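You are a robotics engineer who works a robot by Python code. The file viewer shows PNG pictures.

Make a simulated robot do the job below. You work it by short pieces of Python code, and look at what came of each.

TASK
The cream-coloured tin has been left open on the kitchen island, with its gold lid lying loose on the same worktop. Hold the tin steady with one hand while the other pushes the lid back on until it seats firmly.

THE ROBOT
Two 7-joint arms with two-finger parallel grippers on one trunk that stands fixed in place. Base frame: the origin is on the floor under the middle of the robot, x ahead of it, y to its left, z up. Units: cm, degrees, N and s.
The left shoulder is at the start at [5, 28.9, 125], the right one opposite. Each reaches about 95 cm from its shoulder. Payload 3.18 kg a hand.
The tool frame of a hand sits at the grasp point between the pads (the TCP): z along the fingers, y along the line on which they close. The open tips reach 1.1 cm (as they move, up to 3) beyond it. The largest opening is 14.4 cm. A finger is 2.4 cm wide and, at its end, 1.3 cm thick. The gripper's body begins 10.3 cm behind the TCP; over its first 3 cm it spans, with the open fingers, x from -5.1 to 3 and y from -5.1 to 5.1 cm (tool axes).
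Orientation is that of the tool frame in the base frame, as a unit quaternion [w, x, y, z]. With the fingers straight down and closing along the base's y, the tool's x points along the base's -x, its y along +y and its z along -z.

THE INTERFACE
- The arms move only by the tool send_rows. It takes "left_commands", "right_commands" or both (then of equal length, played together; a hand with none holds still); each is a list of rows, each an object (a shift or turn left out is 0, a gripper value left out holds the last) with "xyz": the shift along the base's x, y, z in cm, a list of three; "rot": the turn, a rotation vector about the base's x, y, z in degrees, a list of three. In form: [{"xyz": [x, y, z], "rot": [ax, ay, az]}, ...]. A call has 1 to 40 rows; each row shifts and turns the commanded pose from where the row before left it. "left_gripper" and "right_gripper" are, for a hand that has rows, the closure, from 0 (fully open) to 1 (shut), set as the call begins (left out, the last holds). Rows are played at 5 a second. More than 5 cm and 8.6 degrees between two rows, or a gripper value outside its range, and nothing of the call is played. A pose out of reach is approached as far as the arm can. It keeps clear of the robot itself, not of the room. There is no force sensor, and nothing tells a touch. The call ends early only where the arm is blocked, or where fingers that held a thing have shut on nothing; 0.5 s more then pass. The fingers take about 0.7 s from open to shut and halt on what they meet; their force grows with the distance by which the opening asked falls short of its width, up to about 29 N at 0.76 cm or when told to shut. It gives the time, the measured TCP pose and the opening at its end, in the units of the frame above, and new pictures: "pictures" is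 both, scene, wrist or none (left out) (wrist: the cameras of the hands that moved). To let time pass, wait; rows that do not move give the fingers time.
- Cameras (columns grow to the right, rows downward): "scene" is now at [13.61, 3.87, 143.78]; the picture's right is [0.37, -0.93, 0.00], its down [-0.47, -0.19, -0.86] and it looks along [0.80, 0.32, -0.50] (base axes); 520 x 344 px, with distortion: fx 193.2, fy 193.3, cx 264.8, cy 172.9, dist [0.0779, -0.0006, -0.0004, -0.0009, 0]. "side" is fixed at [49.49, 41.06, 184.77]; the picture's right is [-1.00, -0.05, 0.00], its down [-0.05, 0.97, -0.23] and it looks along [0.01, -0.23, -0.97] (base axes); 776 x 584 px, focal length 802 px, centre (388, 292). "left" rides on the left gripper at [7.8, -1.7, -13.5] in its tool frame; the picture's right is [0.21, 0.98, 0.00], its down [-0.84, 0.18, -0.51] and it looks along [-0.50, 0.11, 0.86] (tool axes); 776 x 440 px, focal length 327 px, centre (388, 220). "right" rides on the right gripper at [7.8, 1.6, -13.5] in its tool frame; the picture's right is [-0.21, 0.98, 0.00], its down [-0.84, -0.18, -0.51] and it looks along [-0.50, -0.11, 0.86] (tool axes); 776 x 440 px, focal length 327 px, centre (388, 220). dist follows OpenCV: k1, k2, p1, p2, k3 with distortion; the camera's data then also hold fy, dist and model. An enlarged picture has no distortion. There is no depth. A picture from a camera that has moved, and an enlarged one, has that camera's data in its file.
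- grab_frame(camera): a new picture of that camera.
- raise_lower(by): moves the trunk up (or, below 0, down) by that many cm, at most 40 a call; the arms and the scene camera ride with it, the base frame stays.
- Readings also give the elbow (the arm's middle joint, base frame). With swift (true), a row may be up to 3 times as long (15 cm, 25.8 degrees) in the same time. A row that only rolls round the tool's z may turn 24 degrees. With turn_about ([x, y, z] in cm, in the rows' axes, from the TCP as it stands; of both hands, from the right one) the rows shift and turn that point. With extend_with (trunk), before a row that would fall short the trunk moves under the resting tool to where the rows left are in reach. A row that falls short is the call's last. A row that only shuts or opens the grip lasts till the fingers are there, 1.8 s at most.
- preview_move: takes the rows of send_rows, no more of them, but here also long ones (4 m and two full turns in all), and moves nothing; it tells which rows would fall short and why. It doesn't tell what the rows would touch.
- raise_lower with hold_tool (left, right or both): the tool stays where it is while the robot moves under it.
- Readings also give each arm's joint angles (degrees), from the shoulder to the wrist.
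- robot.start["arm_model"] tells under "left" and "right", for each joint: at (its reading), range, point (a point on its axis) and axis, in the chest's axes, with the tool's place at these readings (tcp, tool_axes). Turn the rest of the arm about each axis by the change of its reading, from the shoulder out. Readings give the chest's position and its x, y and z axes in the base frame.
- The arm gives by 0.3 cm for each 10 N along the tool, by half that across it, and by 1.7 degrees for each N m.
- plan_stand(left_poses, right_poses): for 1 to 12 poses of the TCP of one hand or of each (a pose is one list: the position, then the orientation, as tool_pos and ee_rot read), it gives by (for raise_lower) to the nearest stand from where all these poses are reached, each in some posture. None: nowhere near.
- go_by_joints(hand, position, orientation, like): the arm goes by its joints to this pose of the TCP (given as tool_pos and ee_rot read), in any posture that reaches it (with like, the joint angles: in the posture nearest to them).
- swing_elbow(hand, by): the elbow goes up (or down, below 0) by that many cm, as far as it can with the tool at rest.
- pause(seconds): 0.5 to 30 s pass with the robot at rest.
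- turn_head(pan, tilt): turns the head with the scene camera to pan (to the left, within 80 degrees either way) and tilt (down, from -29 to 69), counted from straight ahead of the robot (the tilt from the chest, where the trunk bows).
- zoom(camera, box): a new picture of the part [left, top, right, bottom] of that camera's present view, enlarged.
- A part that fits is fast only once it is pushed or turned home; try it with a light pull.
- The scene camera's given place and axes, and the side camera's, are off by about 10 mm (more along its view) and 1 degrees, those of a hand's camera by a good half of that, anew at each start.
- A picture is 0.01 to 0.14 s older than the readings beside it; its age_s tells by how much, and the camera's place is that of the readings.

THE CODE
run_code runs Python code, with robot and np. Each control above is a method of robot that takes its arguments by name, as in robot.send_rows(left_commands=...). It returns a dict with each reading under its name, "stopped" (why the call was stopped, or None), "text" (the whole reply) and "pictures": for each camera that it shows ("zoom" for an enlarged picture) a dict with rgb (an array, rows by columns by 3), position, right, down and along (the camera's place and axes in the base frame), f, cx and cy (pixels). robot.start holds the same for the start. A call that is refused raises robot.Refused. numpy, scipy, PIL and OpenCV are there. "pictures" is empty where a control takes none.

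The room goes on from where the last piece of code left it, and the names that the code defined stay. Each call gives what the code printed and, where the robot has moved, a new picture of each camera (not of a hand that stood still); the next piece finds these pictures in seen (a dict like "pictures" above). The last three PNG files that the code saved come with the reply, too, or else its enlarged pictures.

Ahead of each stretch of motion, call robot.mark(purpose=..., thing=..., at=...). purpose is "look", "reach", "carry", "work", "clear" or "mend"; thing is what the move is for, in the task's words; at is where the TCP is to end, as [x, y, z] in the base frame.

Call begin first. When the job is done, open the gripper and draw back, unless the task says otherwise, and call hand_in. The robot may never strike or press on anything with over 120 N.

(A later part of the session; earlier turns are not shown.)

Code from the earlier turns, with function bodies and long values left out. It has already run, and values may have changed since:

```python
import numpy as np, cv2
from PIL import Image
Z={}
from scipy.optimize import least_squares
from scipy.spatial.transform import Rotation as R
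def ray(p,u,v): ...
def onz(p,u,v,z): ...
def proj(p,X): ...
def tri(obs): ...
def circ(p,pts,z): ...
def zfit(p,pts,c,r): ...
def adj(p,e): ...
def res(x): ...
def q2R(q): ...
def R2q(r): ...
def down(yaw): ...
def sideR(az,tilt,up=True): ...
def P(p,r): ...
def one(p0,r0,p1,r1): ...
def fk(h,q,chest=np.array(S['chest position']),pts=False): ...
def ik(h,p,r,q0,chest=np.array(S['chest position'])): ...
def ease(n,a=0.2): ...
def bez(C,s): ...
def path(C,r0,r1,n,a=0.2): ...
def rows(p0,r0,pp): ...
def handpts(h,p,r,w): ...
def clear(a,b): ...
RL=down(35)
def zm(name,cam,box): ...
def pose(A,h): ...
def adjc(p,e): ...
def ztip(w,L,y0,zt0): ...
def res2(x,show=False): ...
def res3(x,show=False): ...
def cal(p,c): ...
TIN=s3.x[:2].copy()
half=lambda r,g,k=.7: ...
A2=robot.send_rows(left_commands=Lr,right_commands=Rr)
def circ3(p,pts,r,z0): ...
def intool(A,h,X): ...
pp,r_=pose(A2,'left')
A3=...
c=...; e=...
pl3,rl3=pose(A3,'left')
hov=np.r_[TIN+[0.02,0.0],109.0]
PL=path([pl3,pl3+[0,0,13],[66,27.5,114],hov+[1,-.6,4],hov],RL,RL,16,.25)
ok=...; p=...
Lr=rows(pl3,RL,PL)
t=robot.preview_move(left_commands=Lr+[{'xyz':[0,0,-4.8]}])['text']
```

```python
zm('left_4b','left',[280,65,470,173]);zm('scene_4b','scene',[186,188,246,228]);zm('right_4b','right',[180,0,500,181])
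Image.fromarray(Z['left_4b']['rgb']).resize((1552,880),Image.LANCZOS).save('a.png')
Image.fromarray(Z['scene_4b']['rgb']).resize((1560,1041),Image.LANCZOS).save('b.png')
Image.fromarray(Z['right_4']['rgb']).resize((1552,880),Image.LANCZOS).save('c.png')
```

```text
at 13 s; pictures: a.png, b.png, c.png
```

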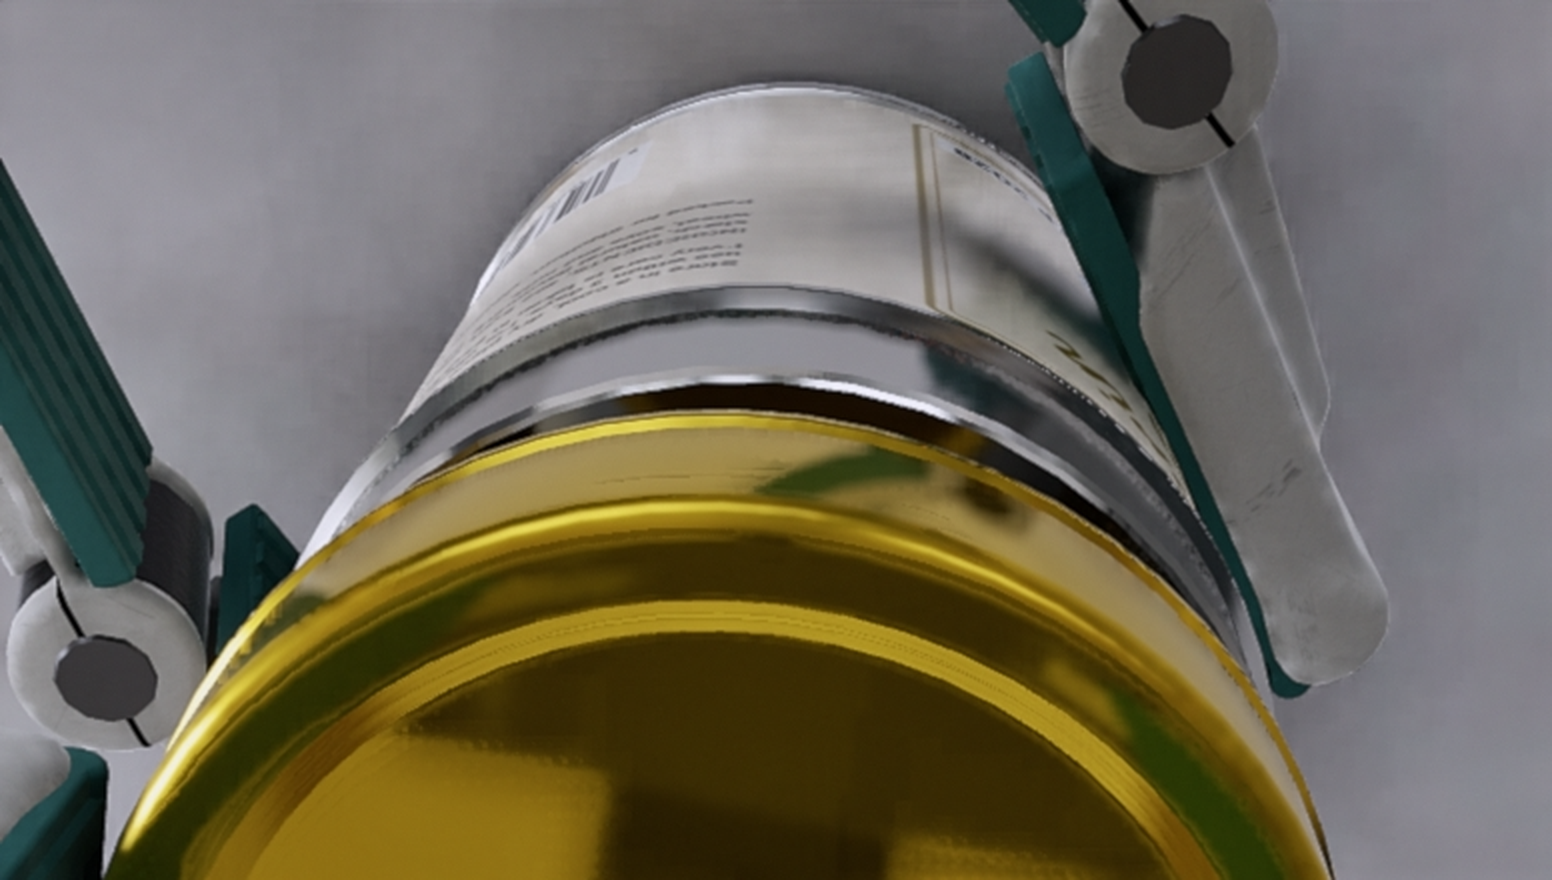

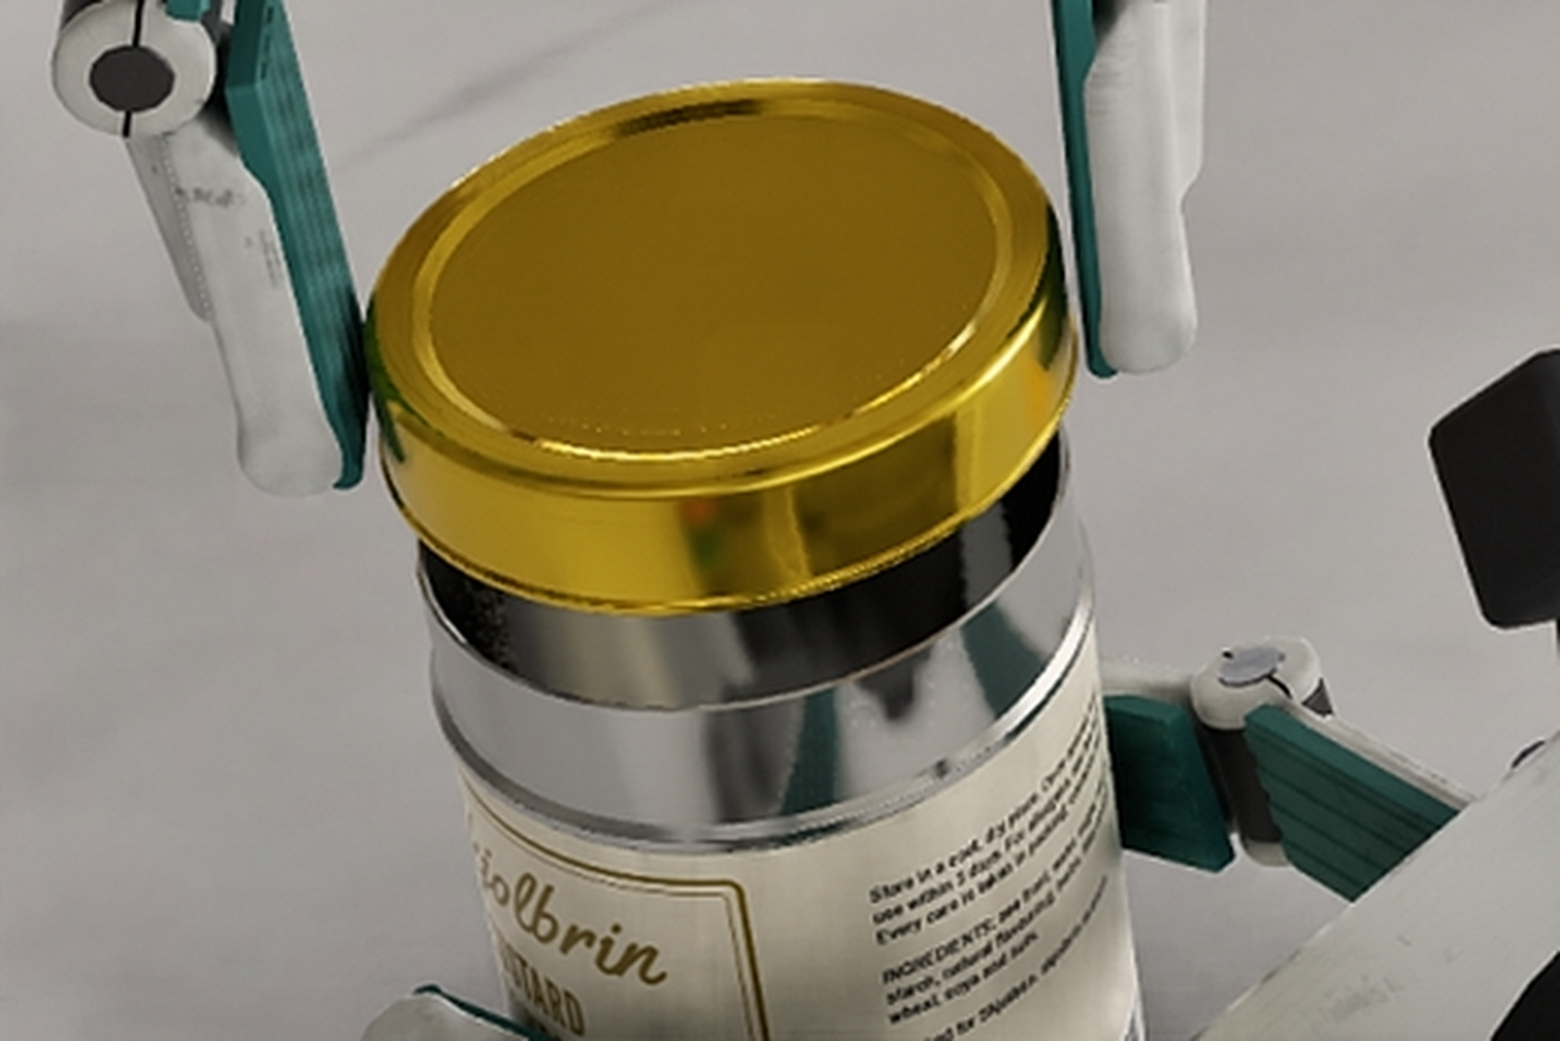

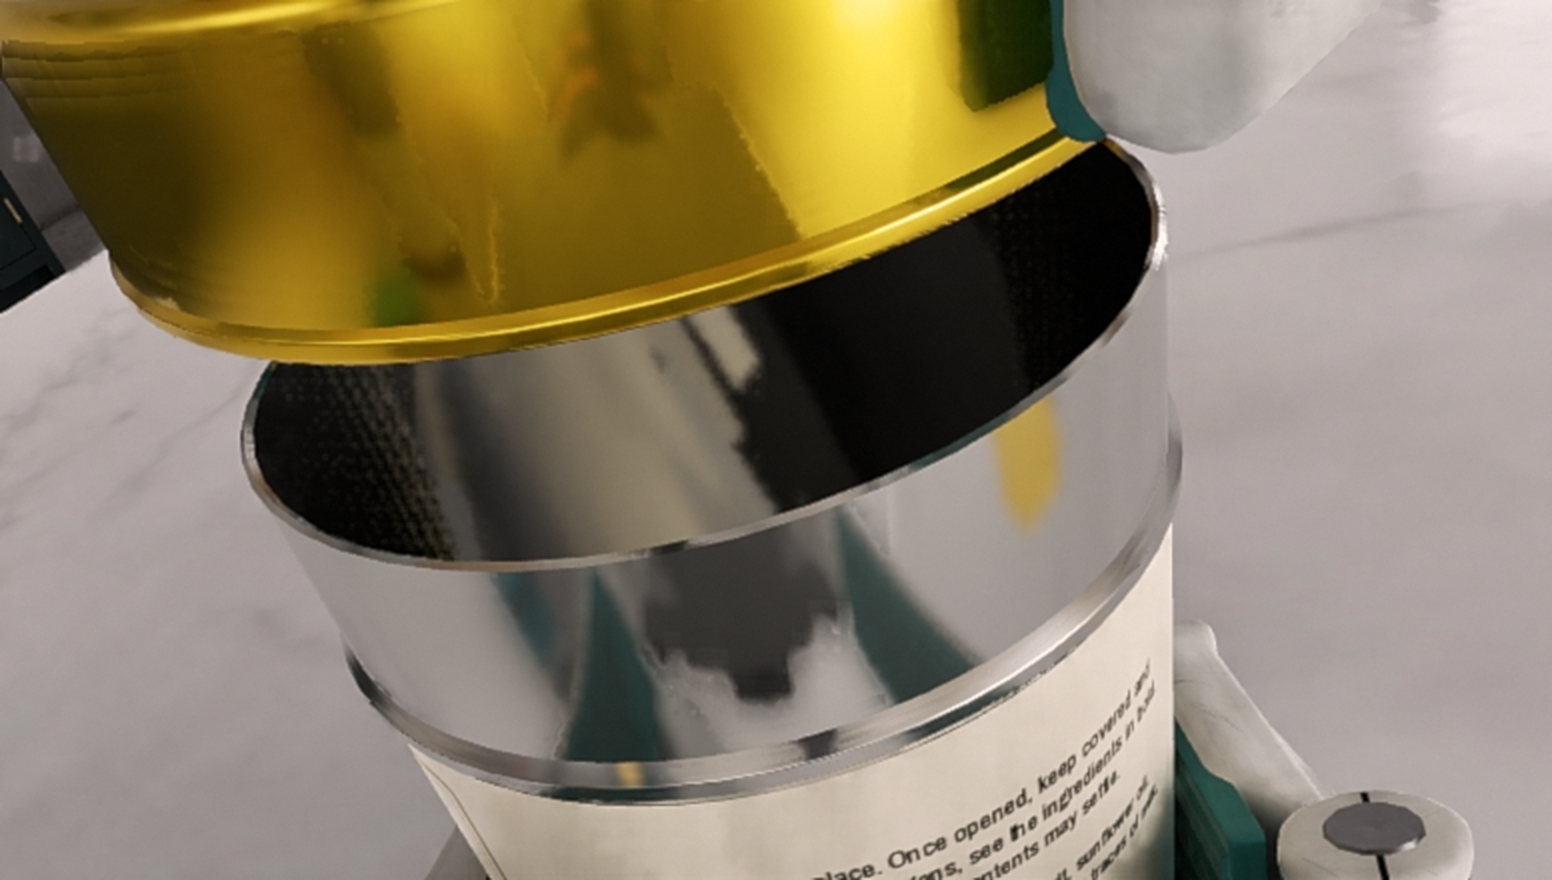

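```python
def sc(L,k): return np.array(L,float)/k
O4=[('left_4b','rim',sc([(760,374),(600,388),(500,420),(420,467),(900,392),(1000,430),(1100,497),(1170,565)],2)),
('left_4b','bead',sc([(770,285),(600,310),(480,365),(400,423),(330,508),(930,308),(1050,370),(1150,455),(1220,555)],2)),
('left_4b','lb',sc([(720,410),(600,420),(480,453),(380,507),(280,585),(220,655),(880,428),(1000,475),(1100,530),(1200,620),(1280,735),(1330,860)],2)),
('left_4','lt',sc([(203,270),(380,414),(260,372),(490,376),(544,280),(310,402),(440,405),(222,326)],1)),
('scene_4b','rim',sc([(418,560),(440,615),(520,680),(670,712),(800,697),(920,650),(1020,570),(1068,470)],3)),
('scene_4b','lb',sc([(381,460),(420,540),(520,598),(650,617),(800,600),(930,548),(1030,470),(1078,370)],3)),
('scene_4b','lt',sc([(367,320),(420,215),(550,127),(680,87),(800,77),(930,100),(1030,170),(1066,250)],3)),
('scene_4b','bead',sc([(431,690),(470,770),(580,835),(720,854),(880,820),(1000,750),(1075,660),(1096,590)],3)),
('right_4','rim',sc([(240,440),(268,366),(280,515),(360,555),(500,573),(670,553),(850,502),(1000,428),(1110,335),(1167,230),(1145,168)],2)),
('right_4','lb',sc([(109,268),(150,320),(240,356),(360,367),(520,352),(700,314),(860,262),(1000,202),(1095,147)],2)),
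('right_4','bead',sc([(345,660),(400,735),(500,785),(640,805),(800,782),(950,728),(1080,642),(1160,540),(1183,450)],2))]
th=np.linspace(0,2*np.pi,361)
def cpts(c,r,tilt=(0,0)): return R.from_rotvec(np.radians([tilt[0],tilt[1],0])).apply(np.c_[r*np.cos(th),r*np.sin(th),0*th])+c
def cdist(p,X,pts):
    U=proj(p,X);a=U[:-1];b=U[1:]-a;out=[]
    for q in pts:
        t=np.clip(((q-a)*b).sum(1)/(b*b).sum(1),0,1);d=q-a-t[:,None]*b;n=np.linalg.norm(d,axis=1);i=n.argmin()
        out.append(n[i]*np.sign(b[i,0]*d[i,1]-b[i,1]*d[i,0]))
    return np.array(out)*((X.mean(0)-p['position'])@p['along'])/p['f']
def res4(x,O,ts,show=False):
    T=x[:3];D=x[3:6];tl=x[6:8];rt,rb,rlb,rlt,hb,hl=x[8:14];sh=x[14:].reshape(2,3)
    nrm=R.from_rotvec(np.radians([tl[0],tl[1],0])).apply([0,0,1])
    G={'rim':cpts(T,rt),'bead':cpts(T-[0,0,hb],rb),'lb':cpts(T+D,rlb,tl),'lt':cpts(T+D+nrm*hl,rlt,tl)}
    r=[]
    for k,g,pts in O:
        c=k.split('_')[0];p=cal(Z[k],c)
        if c!='left': p['position']=p['position']+sh[int(c=='right')]
        d=cdist(p,G[g],pts)
        if show:print(k,g,d)
        r+=list(d/0.02)
    r+=list(sh.ravel()/.15)+list(tl/ts)+[(rt-3.86)/.03,(rlb-4.06)/.03,(rlt-4.01)/.03]
    return np.array(r)
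for ts in [0.01,2]:
    s4=least_squares(res4,np.r_[TIN,104.7,0,0,1.5,0,0,3.86,3.96,4.06,4.01,2,1.7,np.zeros(6)],args=(O4,ts),loss='soft_l1')
    print(s4.x,s4.cost);print(np.sqrt(np.diag(np.linalg.inv(s4.jac.T@s4.jac))))
_=res4(s4.x,O4,2,True)
```

```text
[ 52.19  35.71 104.87   0.18   0.07   1.47   0.     0.     3.83   3.98   4.09   4.     2.01   1.7    0.02   0.     0.07  -0.02  -0.1    0.08] 35.199895499456815
[0.02 0.02 0.06 0.02 0.02 0.01 0.01 0.01 0.02 0.02 0.02 0.02 0.02 0.03 0.09 0.08 0.07 0.02 0.03 0.05]
[ 52.19  35.71 104.87   0.17   0.06   1.52   0.86   0.07   3.83   3.98   4.08   4.     2.01   1.64   0.03  -0.     0.08  -0.01  -0.09   0.08] 31.478864469375452
[0.02 0.02 0.06 0.02 0.02 0.03 0.46 0.31 0.02 0.02 0.02 0.02 0.02 0.07 0.09 0.08 0.07 0.02 0.03 0.05]
left_4b rim [-0.03 -0.    0.03  0.03 -0.    0.   -0.01 -0.01]
left_4b bead [-0.01 -0.03 -0.02  0.    0.    0.04  0.01  0.02  0.02]
left_4b lb [-0.   -0.    0.01 -0.01  0.    0.01  0.01 -0.02  0.   -0.   -0.01  0.01]
left_4 lt [ 0.01 -0.01 -0.   -0.02  0.    0.02  0.02 -0.02]
scene_4b rim [ 0.01 -0.03 -0.03 -0.    0.01 -0.   -0.02  0.01]
scene_4b lb [-0.    0.03  0.03  0.01  0.01 -0.01 -0.01 -0.02]
scene_4b lt [-0.01 -0.01 -0.    0.01  0.02  0.01 -0.05  0.05]
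scene_4b bead [ 0.02 -0.03 -0.02  0.03  0.03 -0.   -0.02  0.01]
right_4 rim [ 0.01 -0.01 -0.02 -0.    0.02  0.01  0.02  0.01 -0.02  0.01  0.  ]
right_4 lb [ 0.03 -0.04 -0.02  0.   -0.   -0.   -0.    0.01  0.01]
right_4 bead [ 0.02 -0.04 -0.02  0.02  0.01  0.01 -0.01 -0.04 -0.01]
at 13 s; pictures: none, as the robot has not moved
```

```python
robot.mark(purpose='work',thing='gold lid onto the cream-coloured tin',at=[52.2,35.7,105.8])
Lr=[{'xyz':[-0.1,-0.04,-0.4],'rot':[-0.3,0,0]},{'xyz':[-0.08,-0.02,-0.45]},{'xyz':[0,0,-0.4]},{'xyz':[0,0,-0.35]},{'xyz':[0,0,-0.3]},{'xyz':[0,0,-0.3]},{'xyz':[0,0,-0.3]}]
A5=robot.send_rows(left_commands=Lr);print(A5['text'])
zm('left_5','left',[195,75,555,279]);zm('right_5','right',[170,0,570,227]);zm('scene_5','scene',[186,188,246,228])
```

```text
t: 14.7
left_tool_pos: [52.37, 35.83, 106.55]
left_ee_rot: [0.002, -0.3, 0.954, -0.006]
left_width: 8.4
left_joint angles: [95.2, 58.0, -86.1, 104.0, -125.6, 119.4, -139.1]
left_elbow: [26.89, 58.14, 127.08]
right_tool_pos: [52.24, 35.65, 97.34]
right_ee_rot: [-0.364, 0.638, 0.489, 0.471]
right_width: 7.56
right_joint angles: [59.8, -9.9, -84.3, 67.7, -131.2, 17.7, 1.1]
right_elbow: [35.66, -19.66, 107.4]
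left joints allow a turn about the tool's z of: [30.0, -330.0]
trunk travel left (down, up): [-32.9, 4.1]
chest position: [3.05, 0.02, 124.89]
chest axes: [[1.0, 0.0, -0.0009], [0.0, 1.0, 0.0], [0.0009, 0.0, 1.0]]
head pan, tilt: [21.9, 30.3]
at 15 s; pictures: scene, left, side, 063_zoom.png, 064_zoom.png, 065_zoom.png
```

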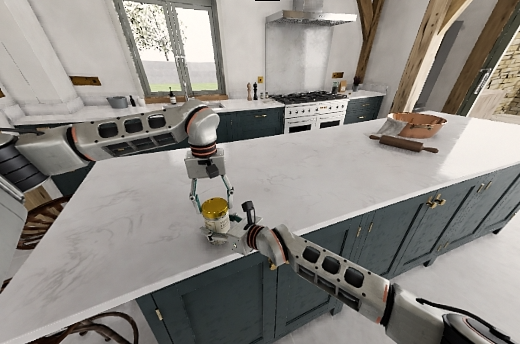

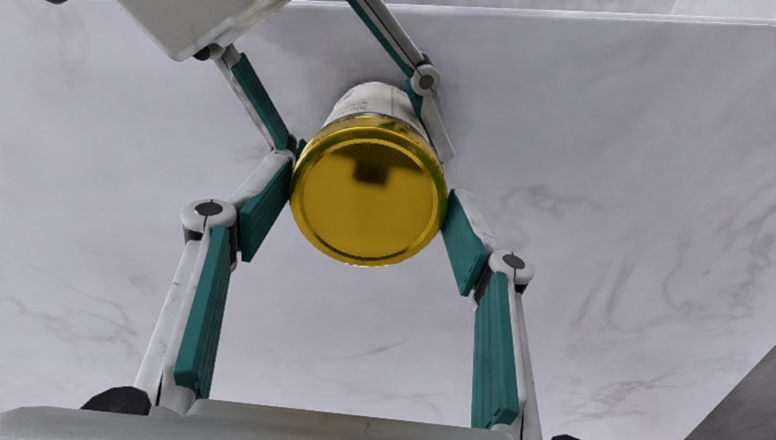

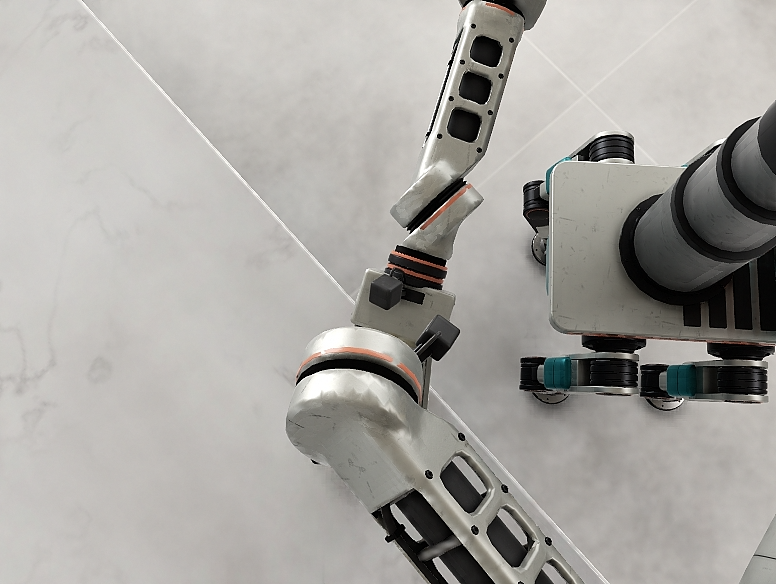

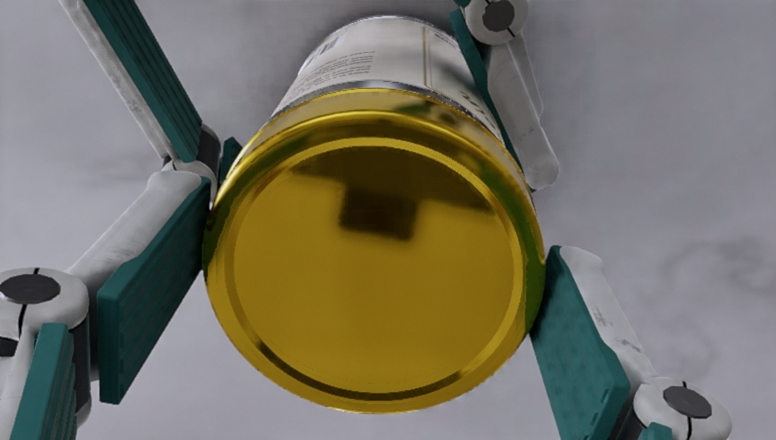

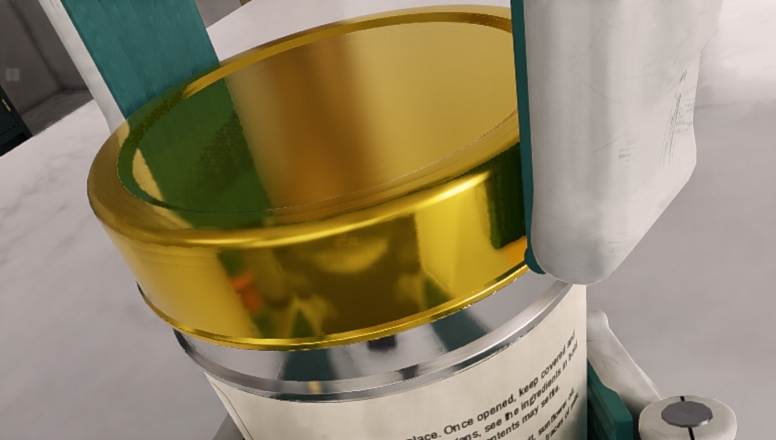

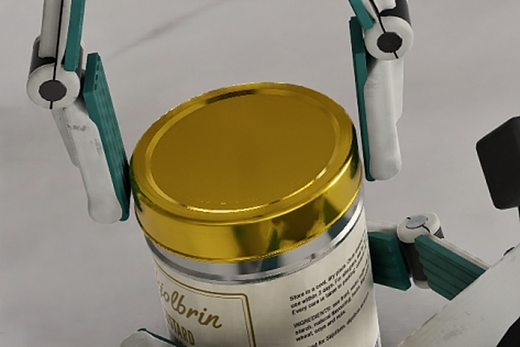

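```python
robot.mark(purpose='work',thing='gold lid: press home on the tin',at=[52.3,35.8,105.7])
Lr=[{'xyz':[0,0,-d]} for d in [0.35,0.35,0.3,0.3,0.25,0.2,0.15]]+[{},{}]
A6=robot.send_rows(left_commands=Lr);print(A6['text'])
zm('left_6','left',[195,75,555,279]);zm('right_6','right',[170,0,570,227]);zm('scene_6','scene',[186,188,246,228])
```

```text
t: 16.6
left_tool_pos: [52.28, 35.87, 105.69]
left_ee_rot: [0.005, -0.299, 0.954, -0.007]
left_width: 8.4
left_joint angles: [94.0, 58.2, -86.0, 104.4, -125.8, 117.8, -138.3]
left_elbow: [26.4, 58.18, 126.7]
right_tool_pos: [52.23, 35.64, 97.34]
right_ee_rot: [-0.364, 0.637, 0.489, 0.471]
right_width: 7.56
right_joint angles: [60.0, -10.0, -84.7, 67.3, -130.3, 17.2, 0.8]
right_elbow: [35.44, -19.63, 107.26]
left joints allow a turn about the tool's z of: [40.0, -330.0]
trunk travel left (down, up): [-32.9, 4.1]
chest position: [2.98, -0.01, 124.94]
chest axes: [[1.0, 0.0, 0.0001], [0.0, 1.0, 0.0004], [-0.0001, -0.0004, 1.0]]
head pan, tilt: [21.9, 30.3]
at 17 s; pictures: scene, left, side, 068_zoom.png, 069_zoom.png, 070_zoom.png
```

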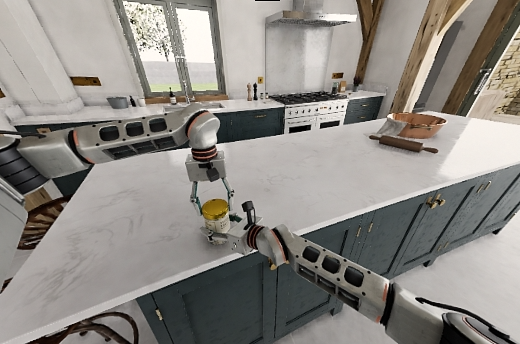

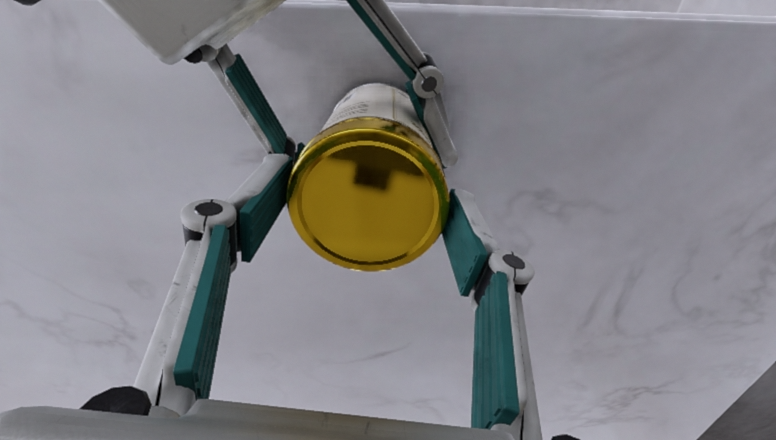

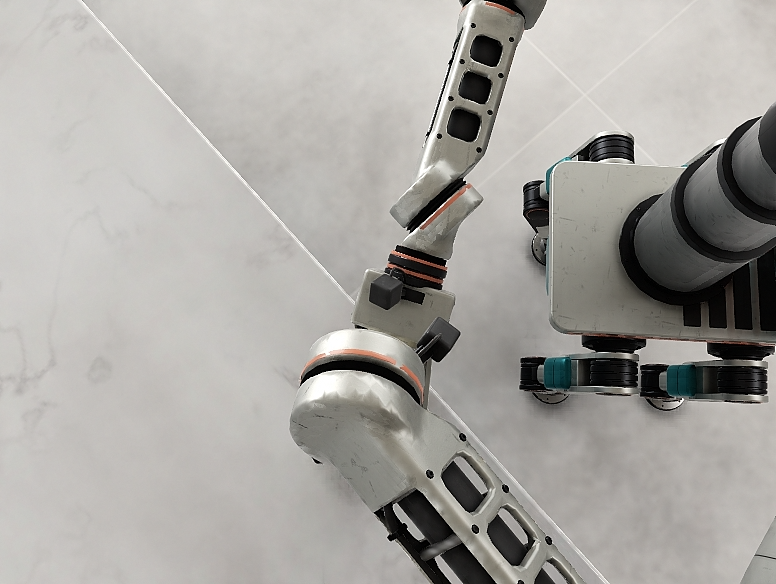

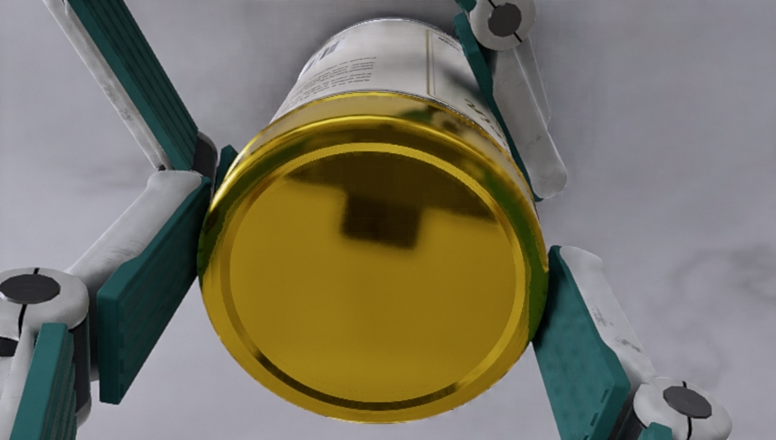

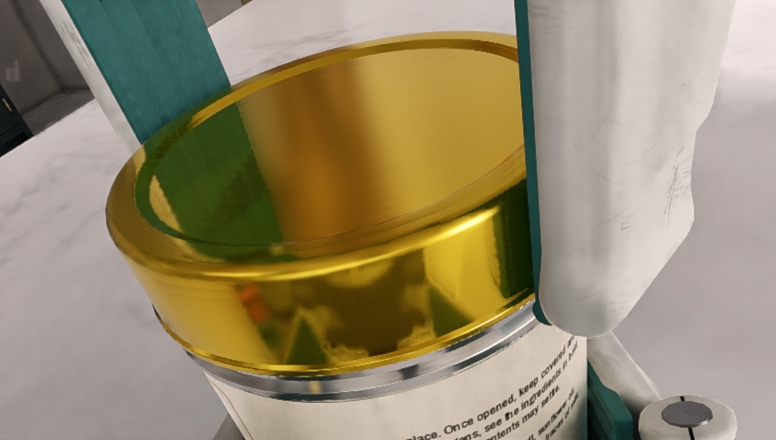

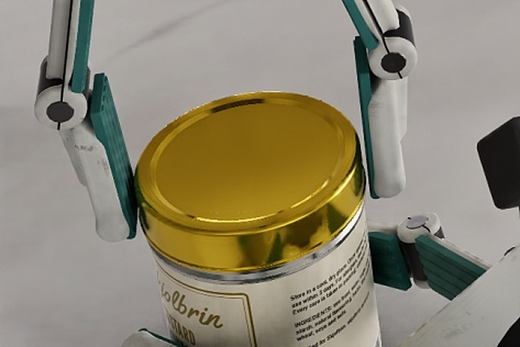

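```python
zm('right_6b','right',[240,120,480,256]);zm('scene_6b','scene',[194,194,238,223])
Image.fromarray(Z['right_6']['rgb']).resize((1552,880),Image.LANCZOS).save('a.png')
Image.fromarray(Z['scene_6b']['rgb']).resize((1560,1041),Image.LANCZOS).save('b.png')
Image.fromarray(Z['right_6b']['rgb']).resize((1552,880),Image.LANCZOS).save('c.png')
```

```text
at 17 s; pictures: a.png, b.png, c.png
```

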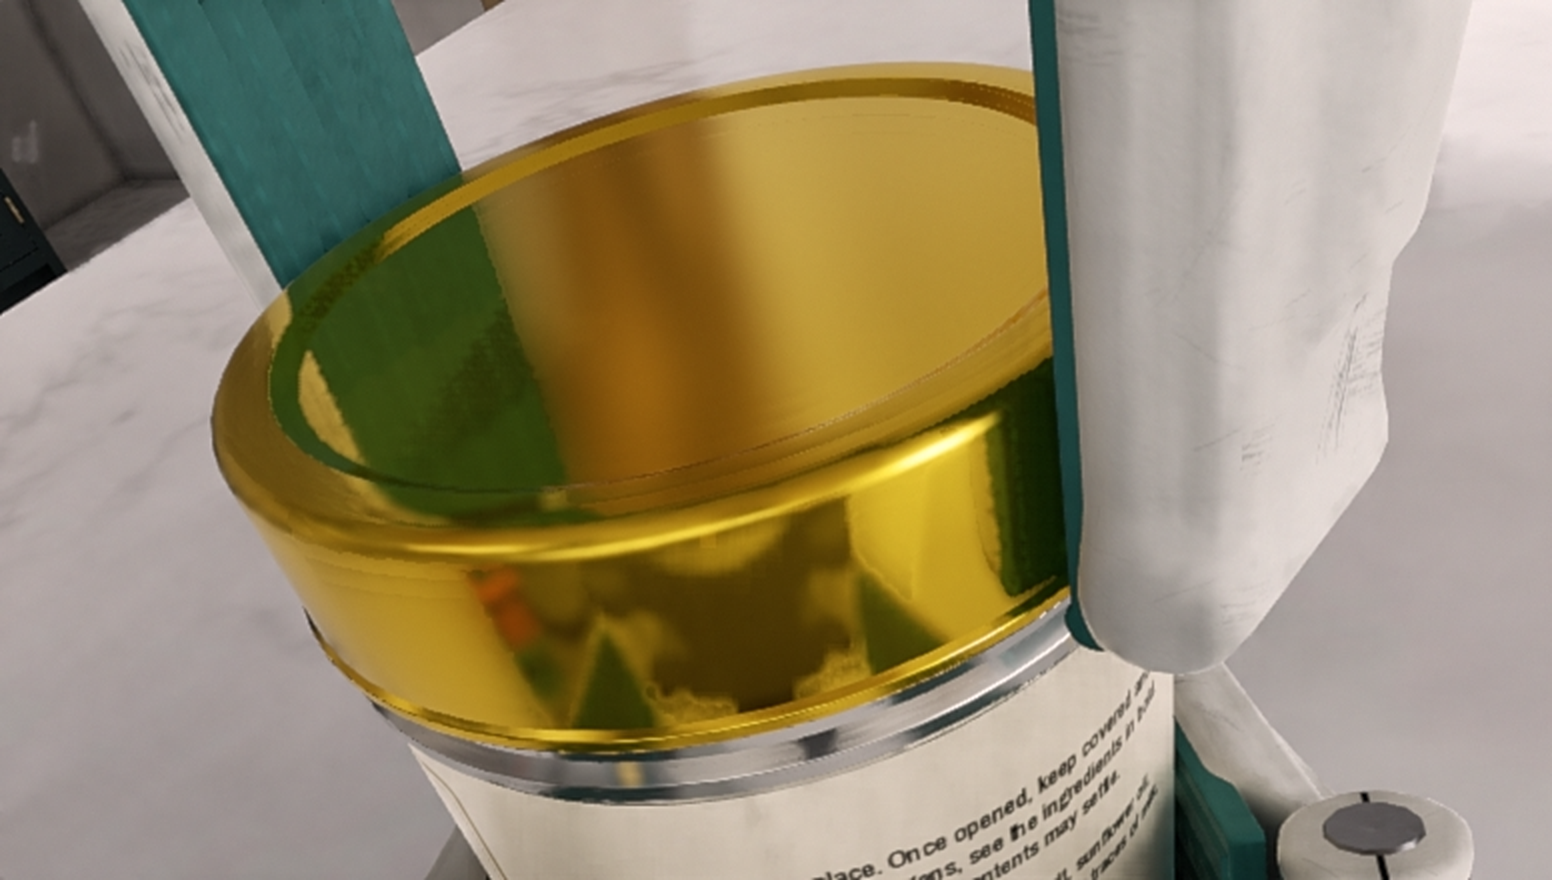

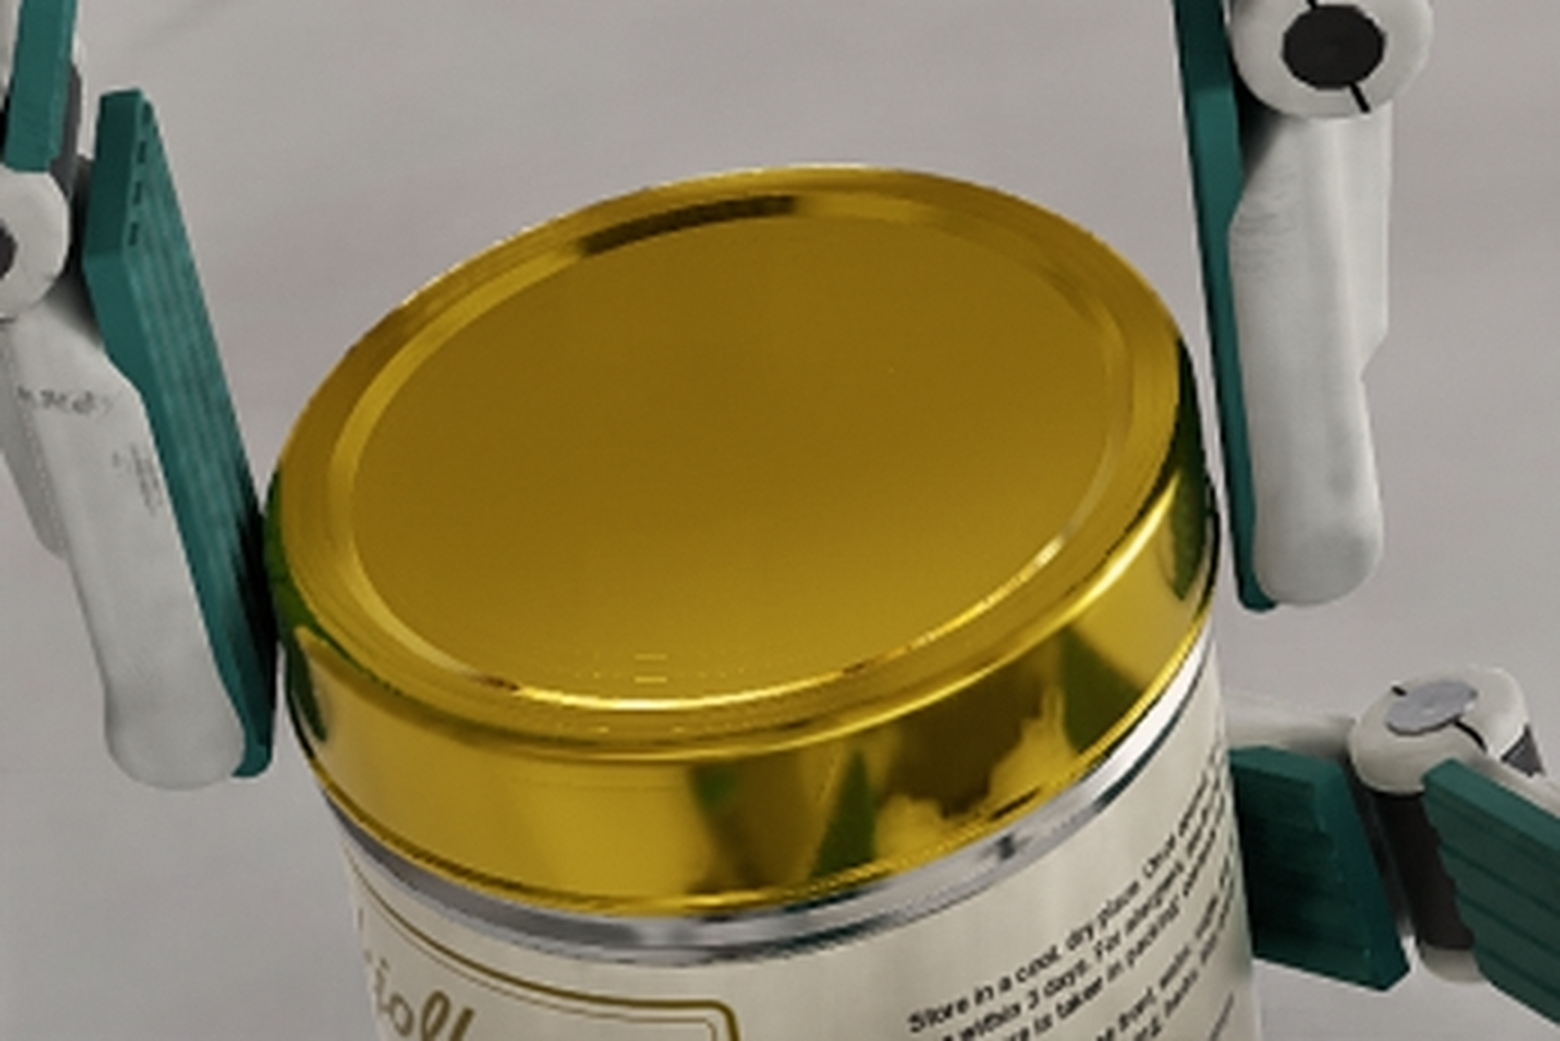

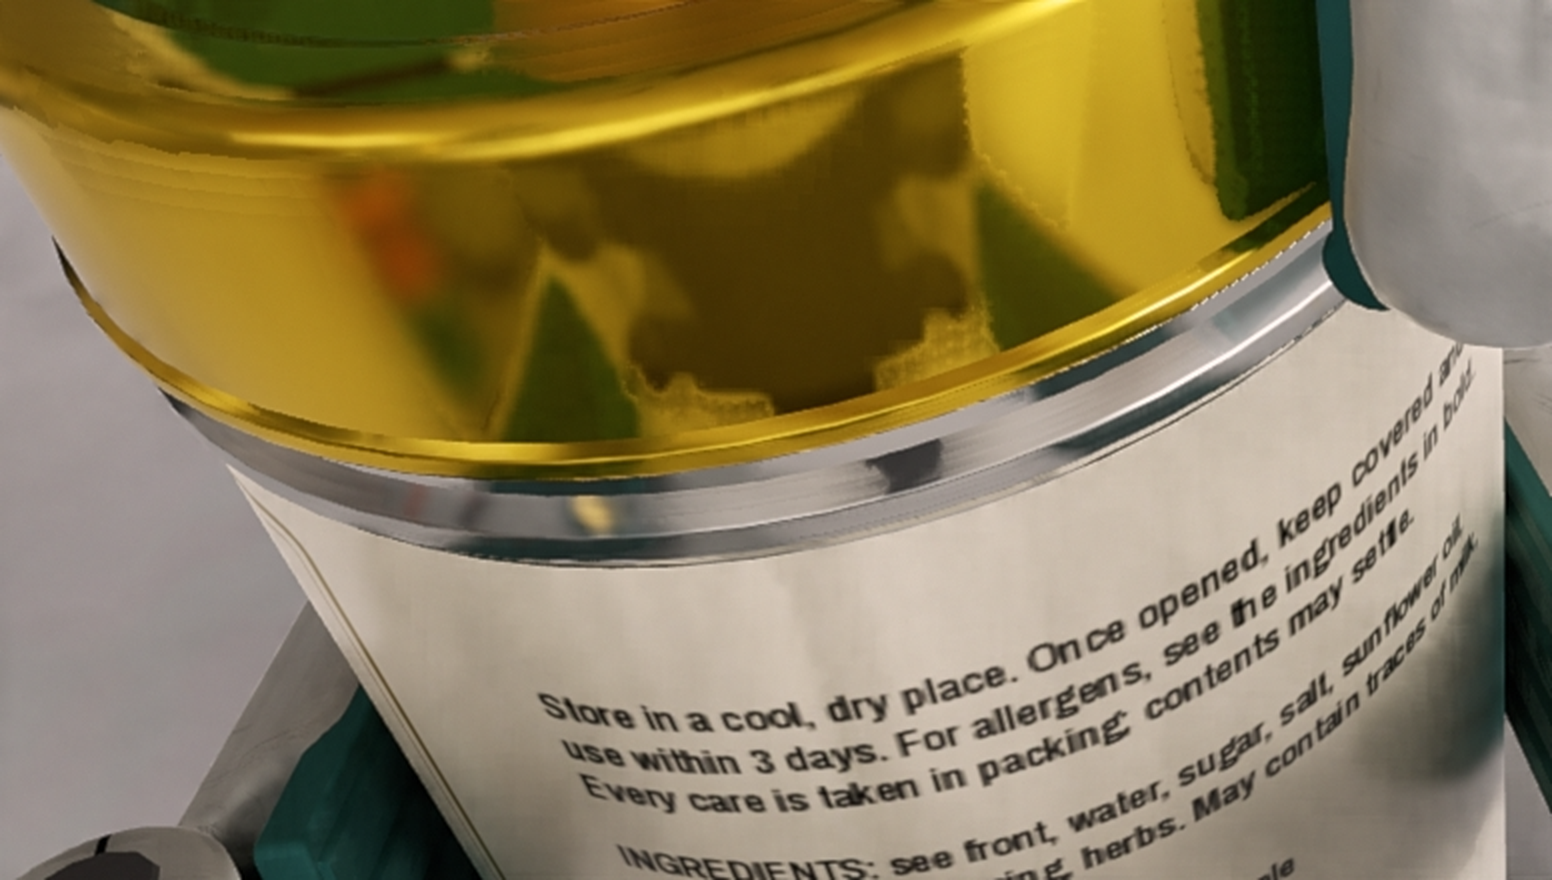

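```python
def lidfit(O):
    T=s4.x[:3];rt,rb,rlb,rlt,hb,hl=s4.x[8:14];sh=s4.x[14:].reshape(2,3)
    def f(x):
        D=x[:3];tl=x[3:5];nrm=R.from_rotvec(np.radians([tl[0],tl[1],0])).apply([0,0,1])
        G={'bead':cpts(T-[0,0,hb],rb),'lb':cpts(T+D,rlb,tl),'lt':cpts(T+D+nrm*x[5],rlt,tl)}
        r=[]
        for k,g,pts in O:
            c=k.split('_')[0];p=cal(Z[k],c);i=int(c=='right');p['position']=p['position']+sh[i]+x[6+3*i:9+3*i]
            r+=list(cdist(p,G[g],pts)/.02)
        return np.r_[r,x[6:9]/.1,x[9:]/.02]
    s=least_squares(f,np.r_[0,0,-1.5,0,0,1.7,np.zeros(6)],loss='soft_l1');return s.x,s.cost
O6=[('right_6','lb',sc([(303,612),(350,680),(450,735),(600,752),(750,740),(900,700),(1000,648),(1065,600)],2)),
('right_6','lt',sc([(210,425),(240,335),(330,250),(460,173),(600,117),(750,78),(900,62),(1020,70)],2)),
('right_6','bead',sc([(400,735),(500,785),(640,805),(800,782),(950,728),(1060,657)],2)),
('scene_6b','lb',sc([(288,710),(340,812),(480,888),(650,918),(830,900),(1000,836),(1130,742),(1205,625),(1220,540)],3)),
('scene_6b','lt',sc([(264,530),(320,385),(470,257),(650,186),(820,164),(980,187),(1110,257),(1190,365)],3)),
('scene_6b','bead',sc([(360,850),(500,935),(680,966),(860,944),(1020,875),(1140,775),(1205,670)],3))]
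print(lidfit(O6))
```

```text
(array([ 0.01,  0.08, -1.42,  1.  ,  0.09,  1.63, -0.03, -0.  ,  0.07,  0.  , -0.  ,  0.02]), np.float64(22.834988863781764))
at 17 s; pictures: none, as the robot has not moved
```

```python
robot.mark(purpose='work',thing='gold lid: light pull to check its seat',at=[52.3,35.8,106.1])
Lr=[{'xyz':[0,0,d]} for d in [0.4,0.4,0.3,0.2,0.12]]+[{}]
A7=robot.send_rows(left_commands=Lr);print(A7['text'])
zm('left_7','left',[195,75,555,279]);zm('right_7','right',[170,0,570,227]);zm('scene_7','scene',[186,188,246,228])
```

```text
t: 18.0
left_tool_pos: [52.19, 35.8, 105.86]
left_ee_rot: [0.003, -0.299, 0.954, -0.007]
left_width: 8.4
left_joint angles: [94.4, 58.3, -86.1, 104.7, -125.7, 118.1, -138.2]
left_elbow: [26.7, 57.96, 126.69]
right_tool_pos: [52.22, 35.84, 97.48]
right_ee_rot: [-0.365, 0.637, 0.489, 0.471]
right_width: 7.56
right_joint angles: [59.9, -9.9, -84.3, 67.8, -131.1, 17.7, 1.0]
right_elbow: [35.44, -19.63, 107.26]
left joints allow a turn about the tool's z of: [40.0, -330.0]
trunk travel left (down, up): [-32.9, 4.1]
chest position: [3.02, -0.0, 124.85]
chest axes: [[1.0, 0.0, -0.001], [0.0, 1.0, -0.0001], [0.001, 0.0001, 1.0]]
head pan, tilt: [21.9, 30.3]
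at 18 s; pictures: scene, side, 075_zoom.png, 076_zoom.png, 077_zoom.png
```

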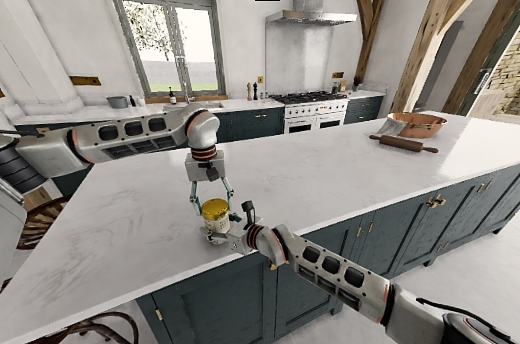

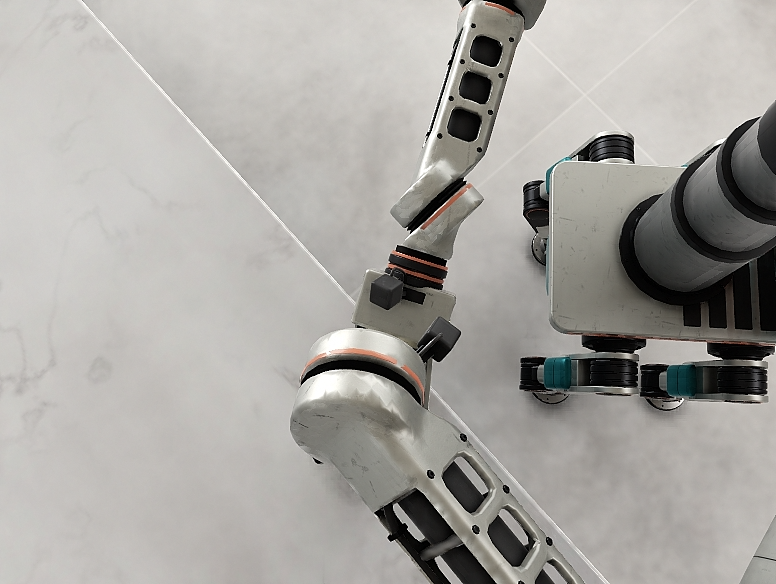

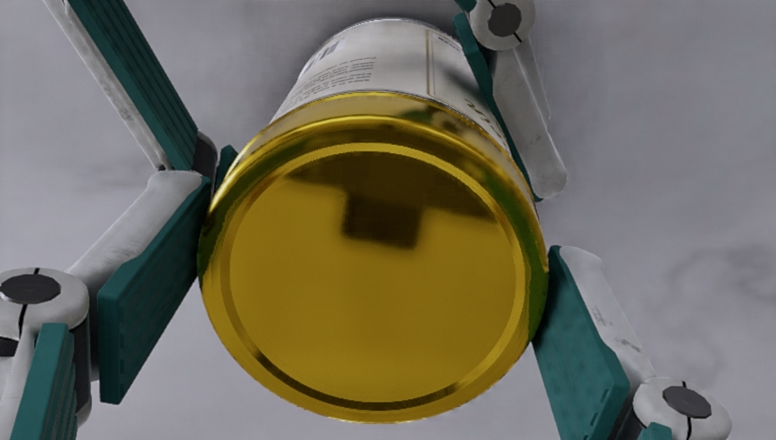

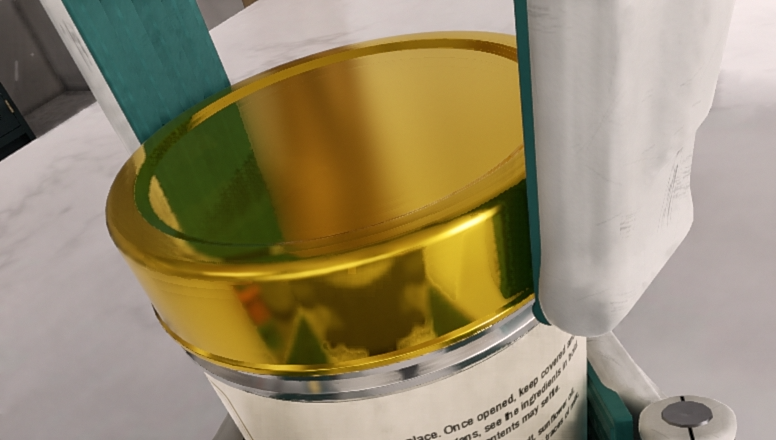

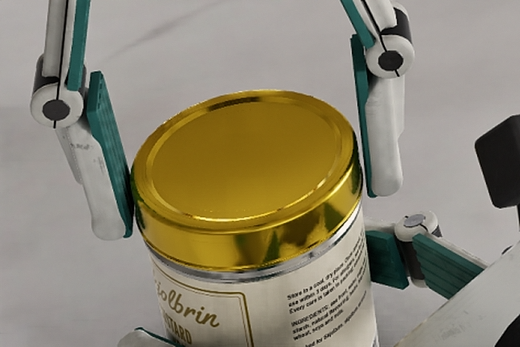

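```python
def shift(a,b,box):
    l,t,r,bt=box;g=lambda p:cv2.GaussianBlur(cv2.cvtColor(p['rgb'],cv2.COLOR_RGB2GRAY),(0,0),1)[t:bt,l:r].astype(np.float32)
    W=np.eye(2,3,dtype=np.float32)
    cc,W=cv2.findTransformECC(g(Z[a]),g(Z[b]),W,cv2.MOTION_TRANSLATION,(3,200,1e-6));return W[:,2],round(cc,3)
for nm,box in {'lid edge':(90,150,220,300),'lid bottom':(150,300,400,372),'label':(330,395,580,440),'cabinet':(0,40,60,170),'wall':(200,0,270,40),'vein':(730,80,776,140)}.items():
    print(nm,shift('right_6','right_7',box))
print('cab 5->6',shift('right_5','right_6',(0,40,60,170)),'5->7',shift('right_5','right_7',(0,40,60,170)))
for nm,box in {'lid':(140,90,360,260),'label':(170,285,370,345),'rfinger':(380,205,470,290)}.items():
    print(nm,'6->7',shift('scene_6','scene_7',box), '5->7',shift('scene_5','scene_7',box) if nm!='lid' else '')
Z['right_full7']=robot.grab_frame(camera='right')['pictures']['right']
zm('right_7c','right',[150,0,650,283])
for nm,box in {'cab':(0,0,110,130),'wall':(130,0,260,70),'window':(580,0,776,100),'label':(270,330,490,430)}.items(): print(nm,shift('right_3','right_7c',box))
zm('right_7d','right',[290,270,530,406]);zm('scene_7d','scene',[186,210,246,250])
```

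```text
lid edge (array([-0.25, -0.38], dtype=float32), 0.993)
lid bottom (array([-0.13, -0.14], dtype=float32), 0.998)
label (array([-0.12,  0.01], dtype=float32), 0.998)
cabinet (array([2.7 , 2.25], dtype=float32), 0.995)
wall (array([1.21, 2.75], dtype=float32), 0.991)
Traceback (most recent call last):
  File "code26", line 7, in <module>
    print(nm,shift('right_6','right_7',box))
             ~~~~~^^^^^^^^^^^^^^^^^^^^^^^^^
  File "code26", line 5, in shift
    cc,W=cv2.findTransformECC(g(Z[a]),g(Z[b]),W,cv2.MOTION_TRANSLATION,(3,200,1e-6));return W[:,2],round(cc,3)
         ~~~~~~~~~~~~~~~~~~~~^^^^^^^^^^^^^^^^^^^^^^^^^^^^^^^^^^^^^^^^^^^^^^^^^^^^^^^
cv2.error: OpenCV(4.12.0) /io/opencv/modules/video/src/ecc.cpp:574: error: (-7:Iterations do not converge) NaN encountered. in function 'findTransformECC'
at 18 s; pictures: none, as the robot has not moved
```

```python
def sh_(a,b,box):
    try: return shift(a,b,box)
    except Exception as e: return 'fail'
print('cab 5->6',sh_('right_5','right_6',(0,40,60,170)),'5->7',sh_('right_5','right_7',(0,40,60,170)))
for nm,box in {'lid':(140,90,360,260),'label':(170,290,370,345),'rfinger':(380,205,470,290)}.items():
    print(nm,'6->7',sh_('scene_6','scene_7',box), '5->7',sh_('scene_5','scene_7',box) if nm!='lid' else '','5->6',sh_('scene_5','scene_6',box) if nm!='lid' else '')
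print('px per cm up',proj(Z['scene_7'],[52.2,35.7,101])-proj(Z['scene_7'],[52.2,35.7,100]))
zm('right_7c','right',[150,0,650,283])
for nm,box in {'cab':(0,0,110,130),'wall':(130,0,260,70),'label':(270,330,490,430)}.items(): print(nm,sh_('right_3','right_7c',box))
zm('right_7d','right',[290,270,530,406]);zm('scene_7d','scene',[186,210,246,250])
```

```text
cab 5->6 (array([ 0.77, -0.25], dtype=float32), 0.999) 5->7 (array([3.46, 2.06], dtype=float32), 0.989)
lid 6->7 (array([-3.11, -1.46], dtype=float32), 0.97) 5->7  5->6 
label 6->7 (array([-3.36, -0.86], dtype=float32), 0.99) 5->7 (array([-2.5 , -1.09], dtype=float32), 0.973) 5->6 (array([ 0.83, -0.21], dtype=float32), 0.971)
rfinger 6->7 (array([-2.71, -1.39], dtype=float32), 0.992) 5->7 (array([-2.17, -1.31], dtype=float32), 0.995) 5->6 (array([0.54, 0.07], dtype=float32), 0.999)
px per cm up [[ -3.23 -20.24]]
cab (array([-6.54,  7.77], dtype=float32), 0.925)
wall (array([ 70.8 , -40.97], dtype=float32), 0.977)
label (array([-0.07, -0.07], dtype=float32), 0.984)
at 18 s; pictures: 079_zoom.png, 080_zoom.png, 081_zoom.png
```

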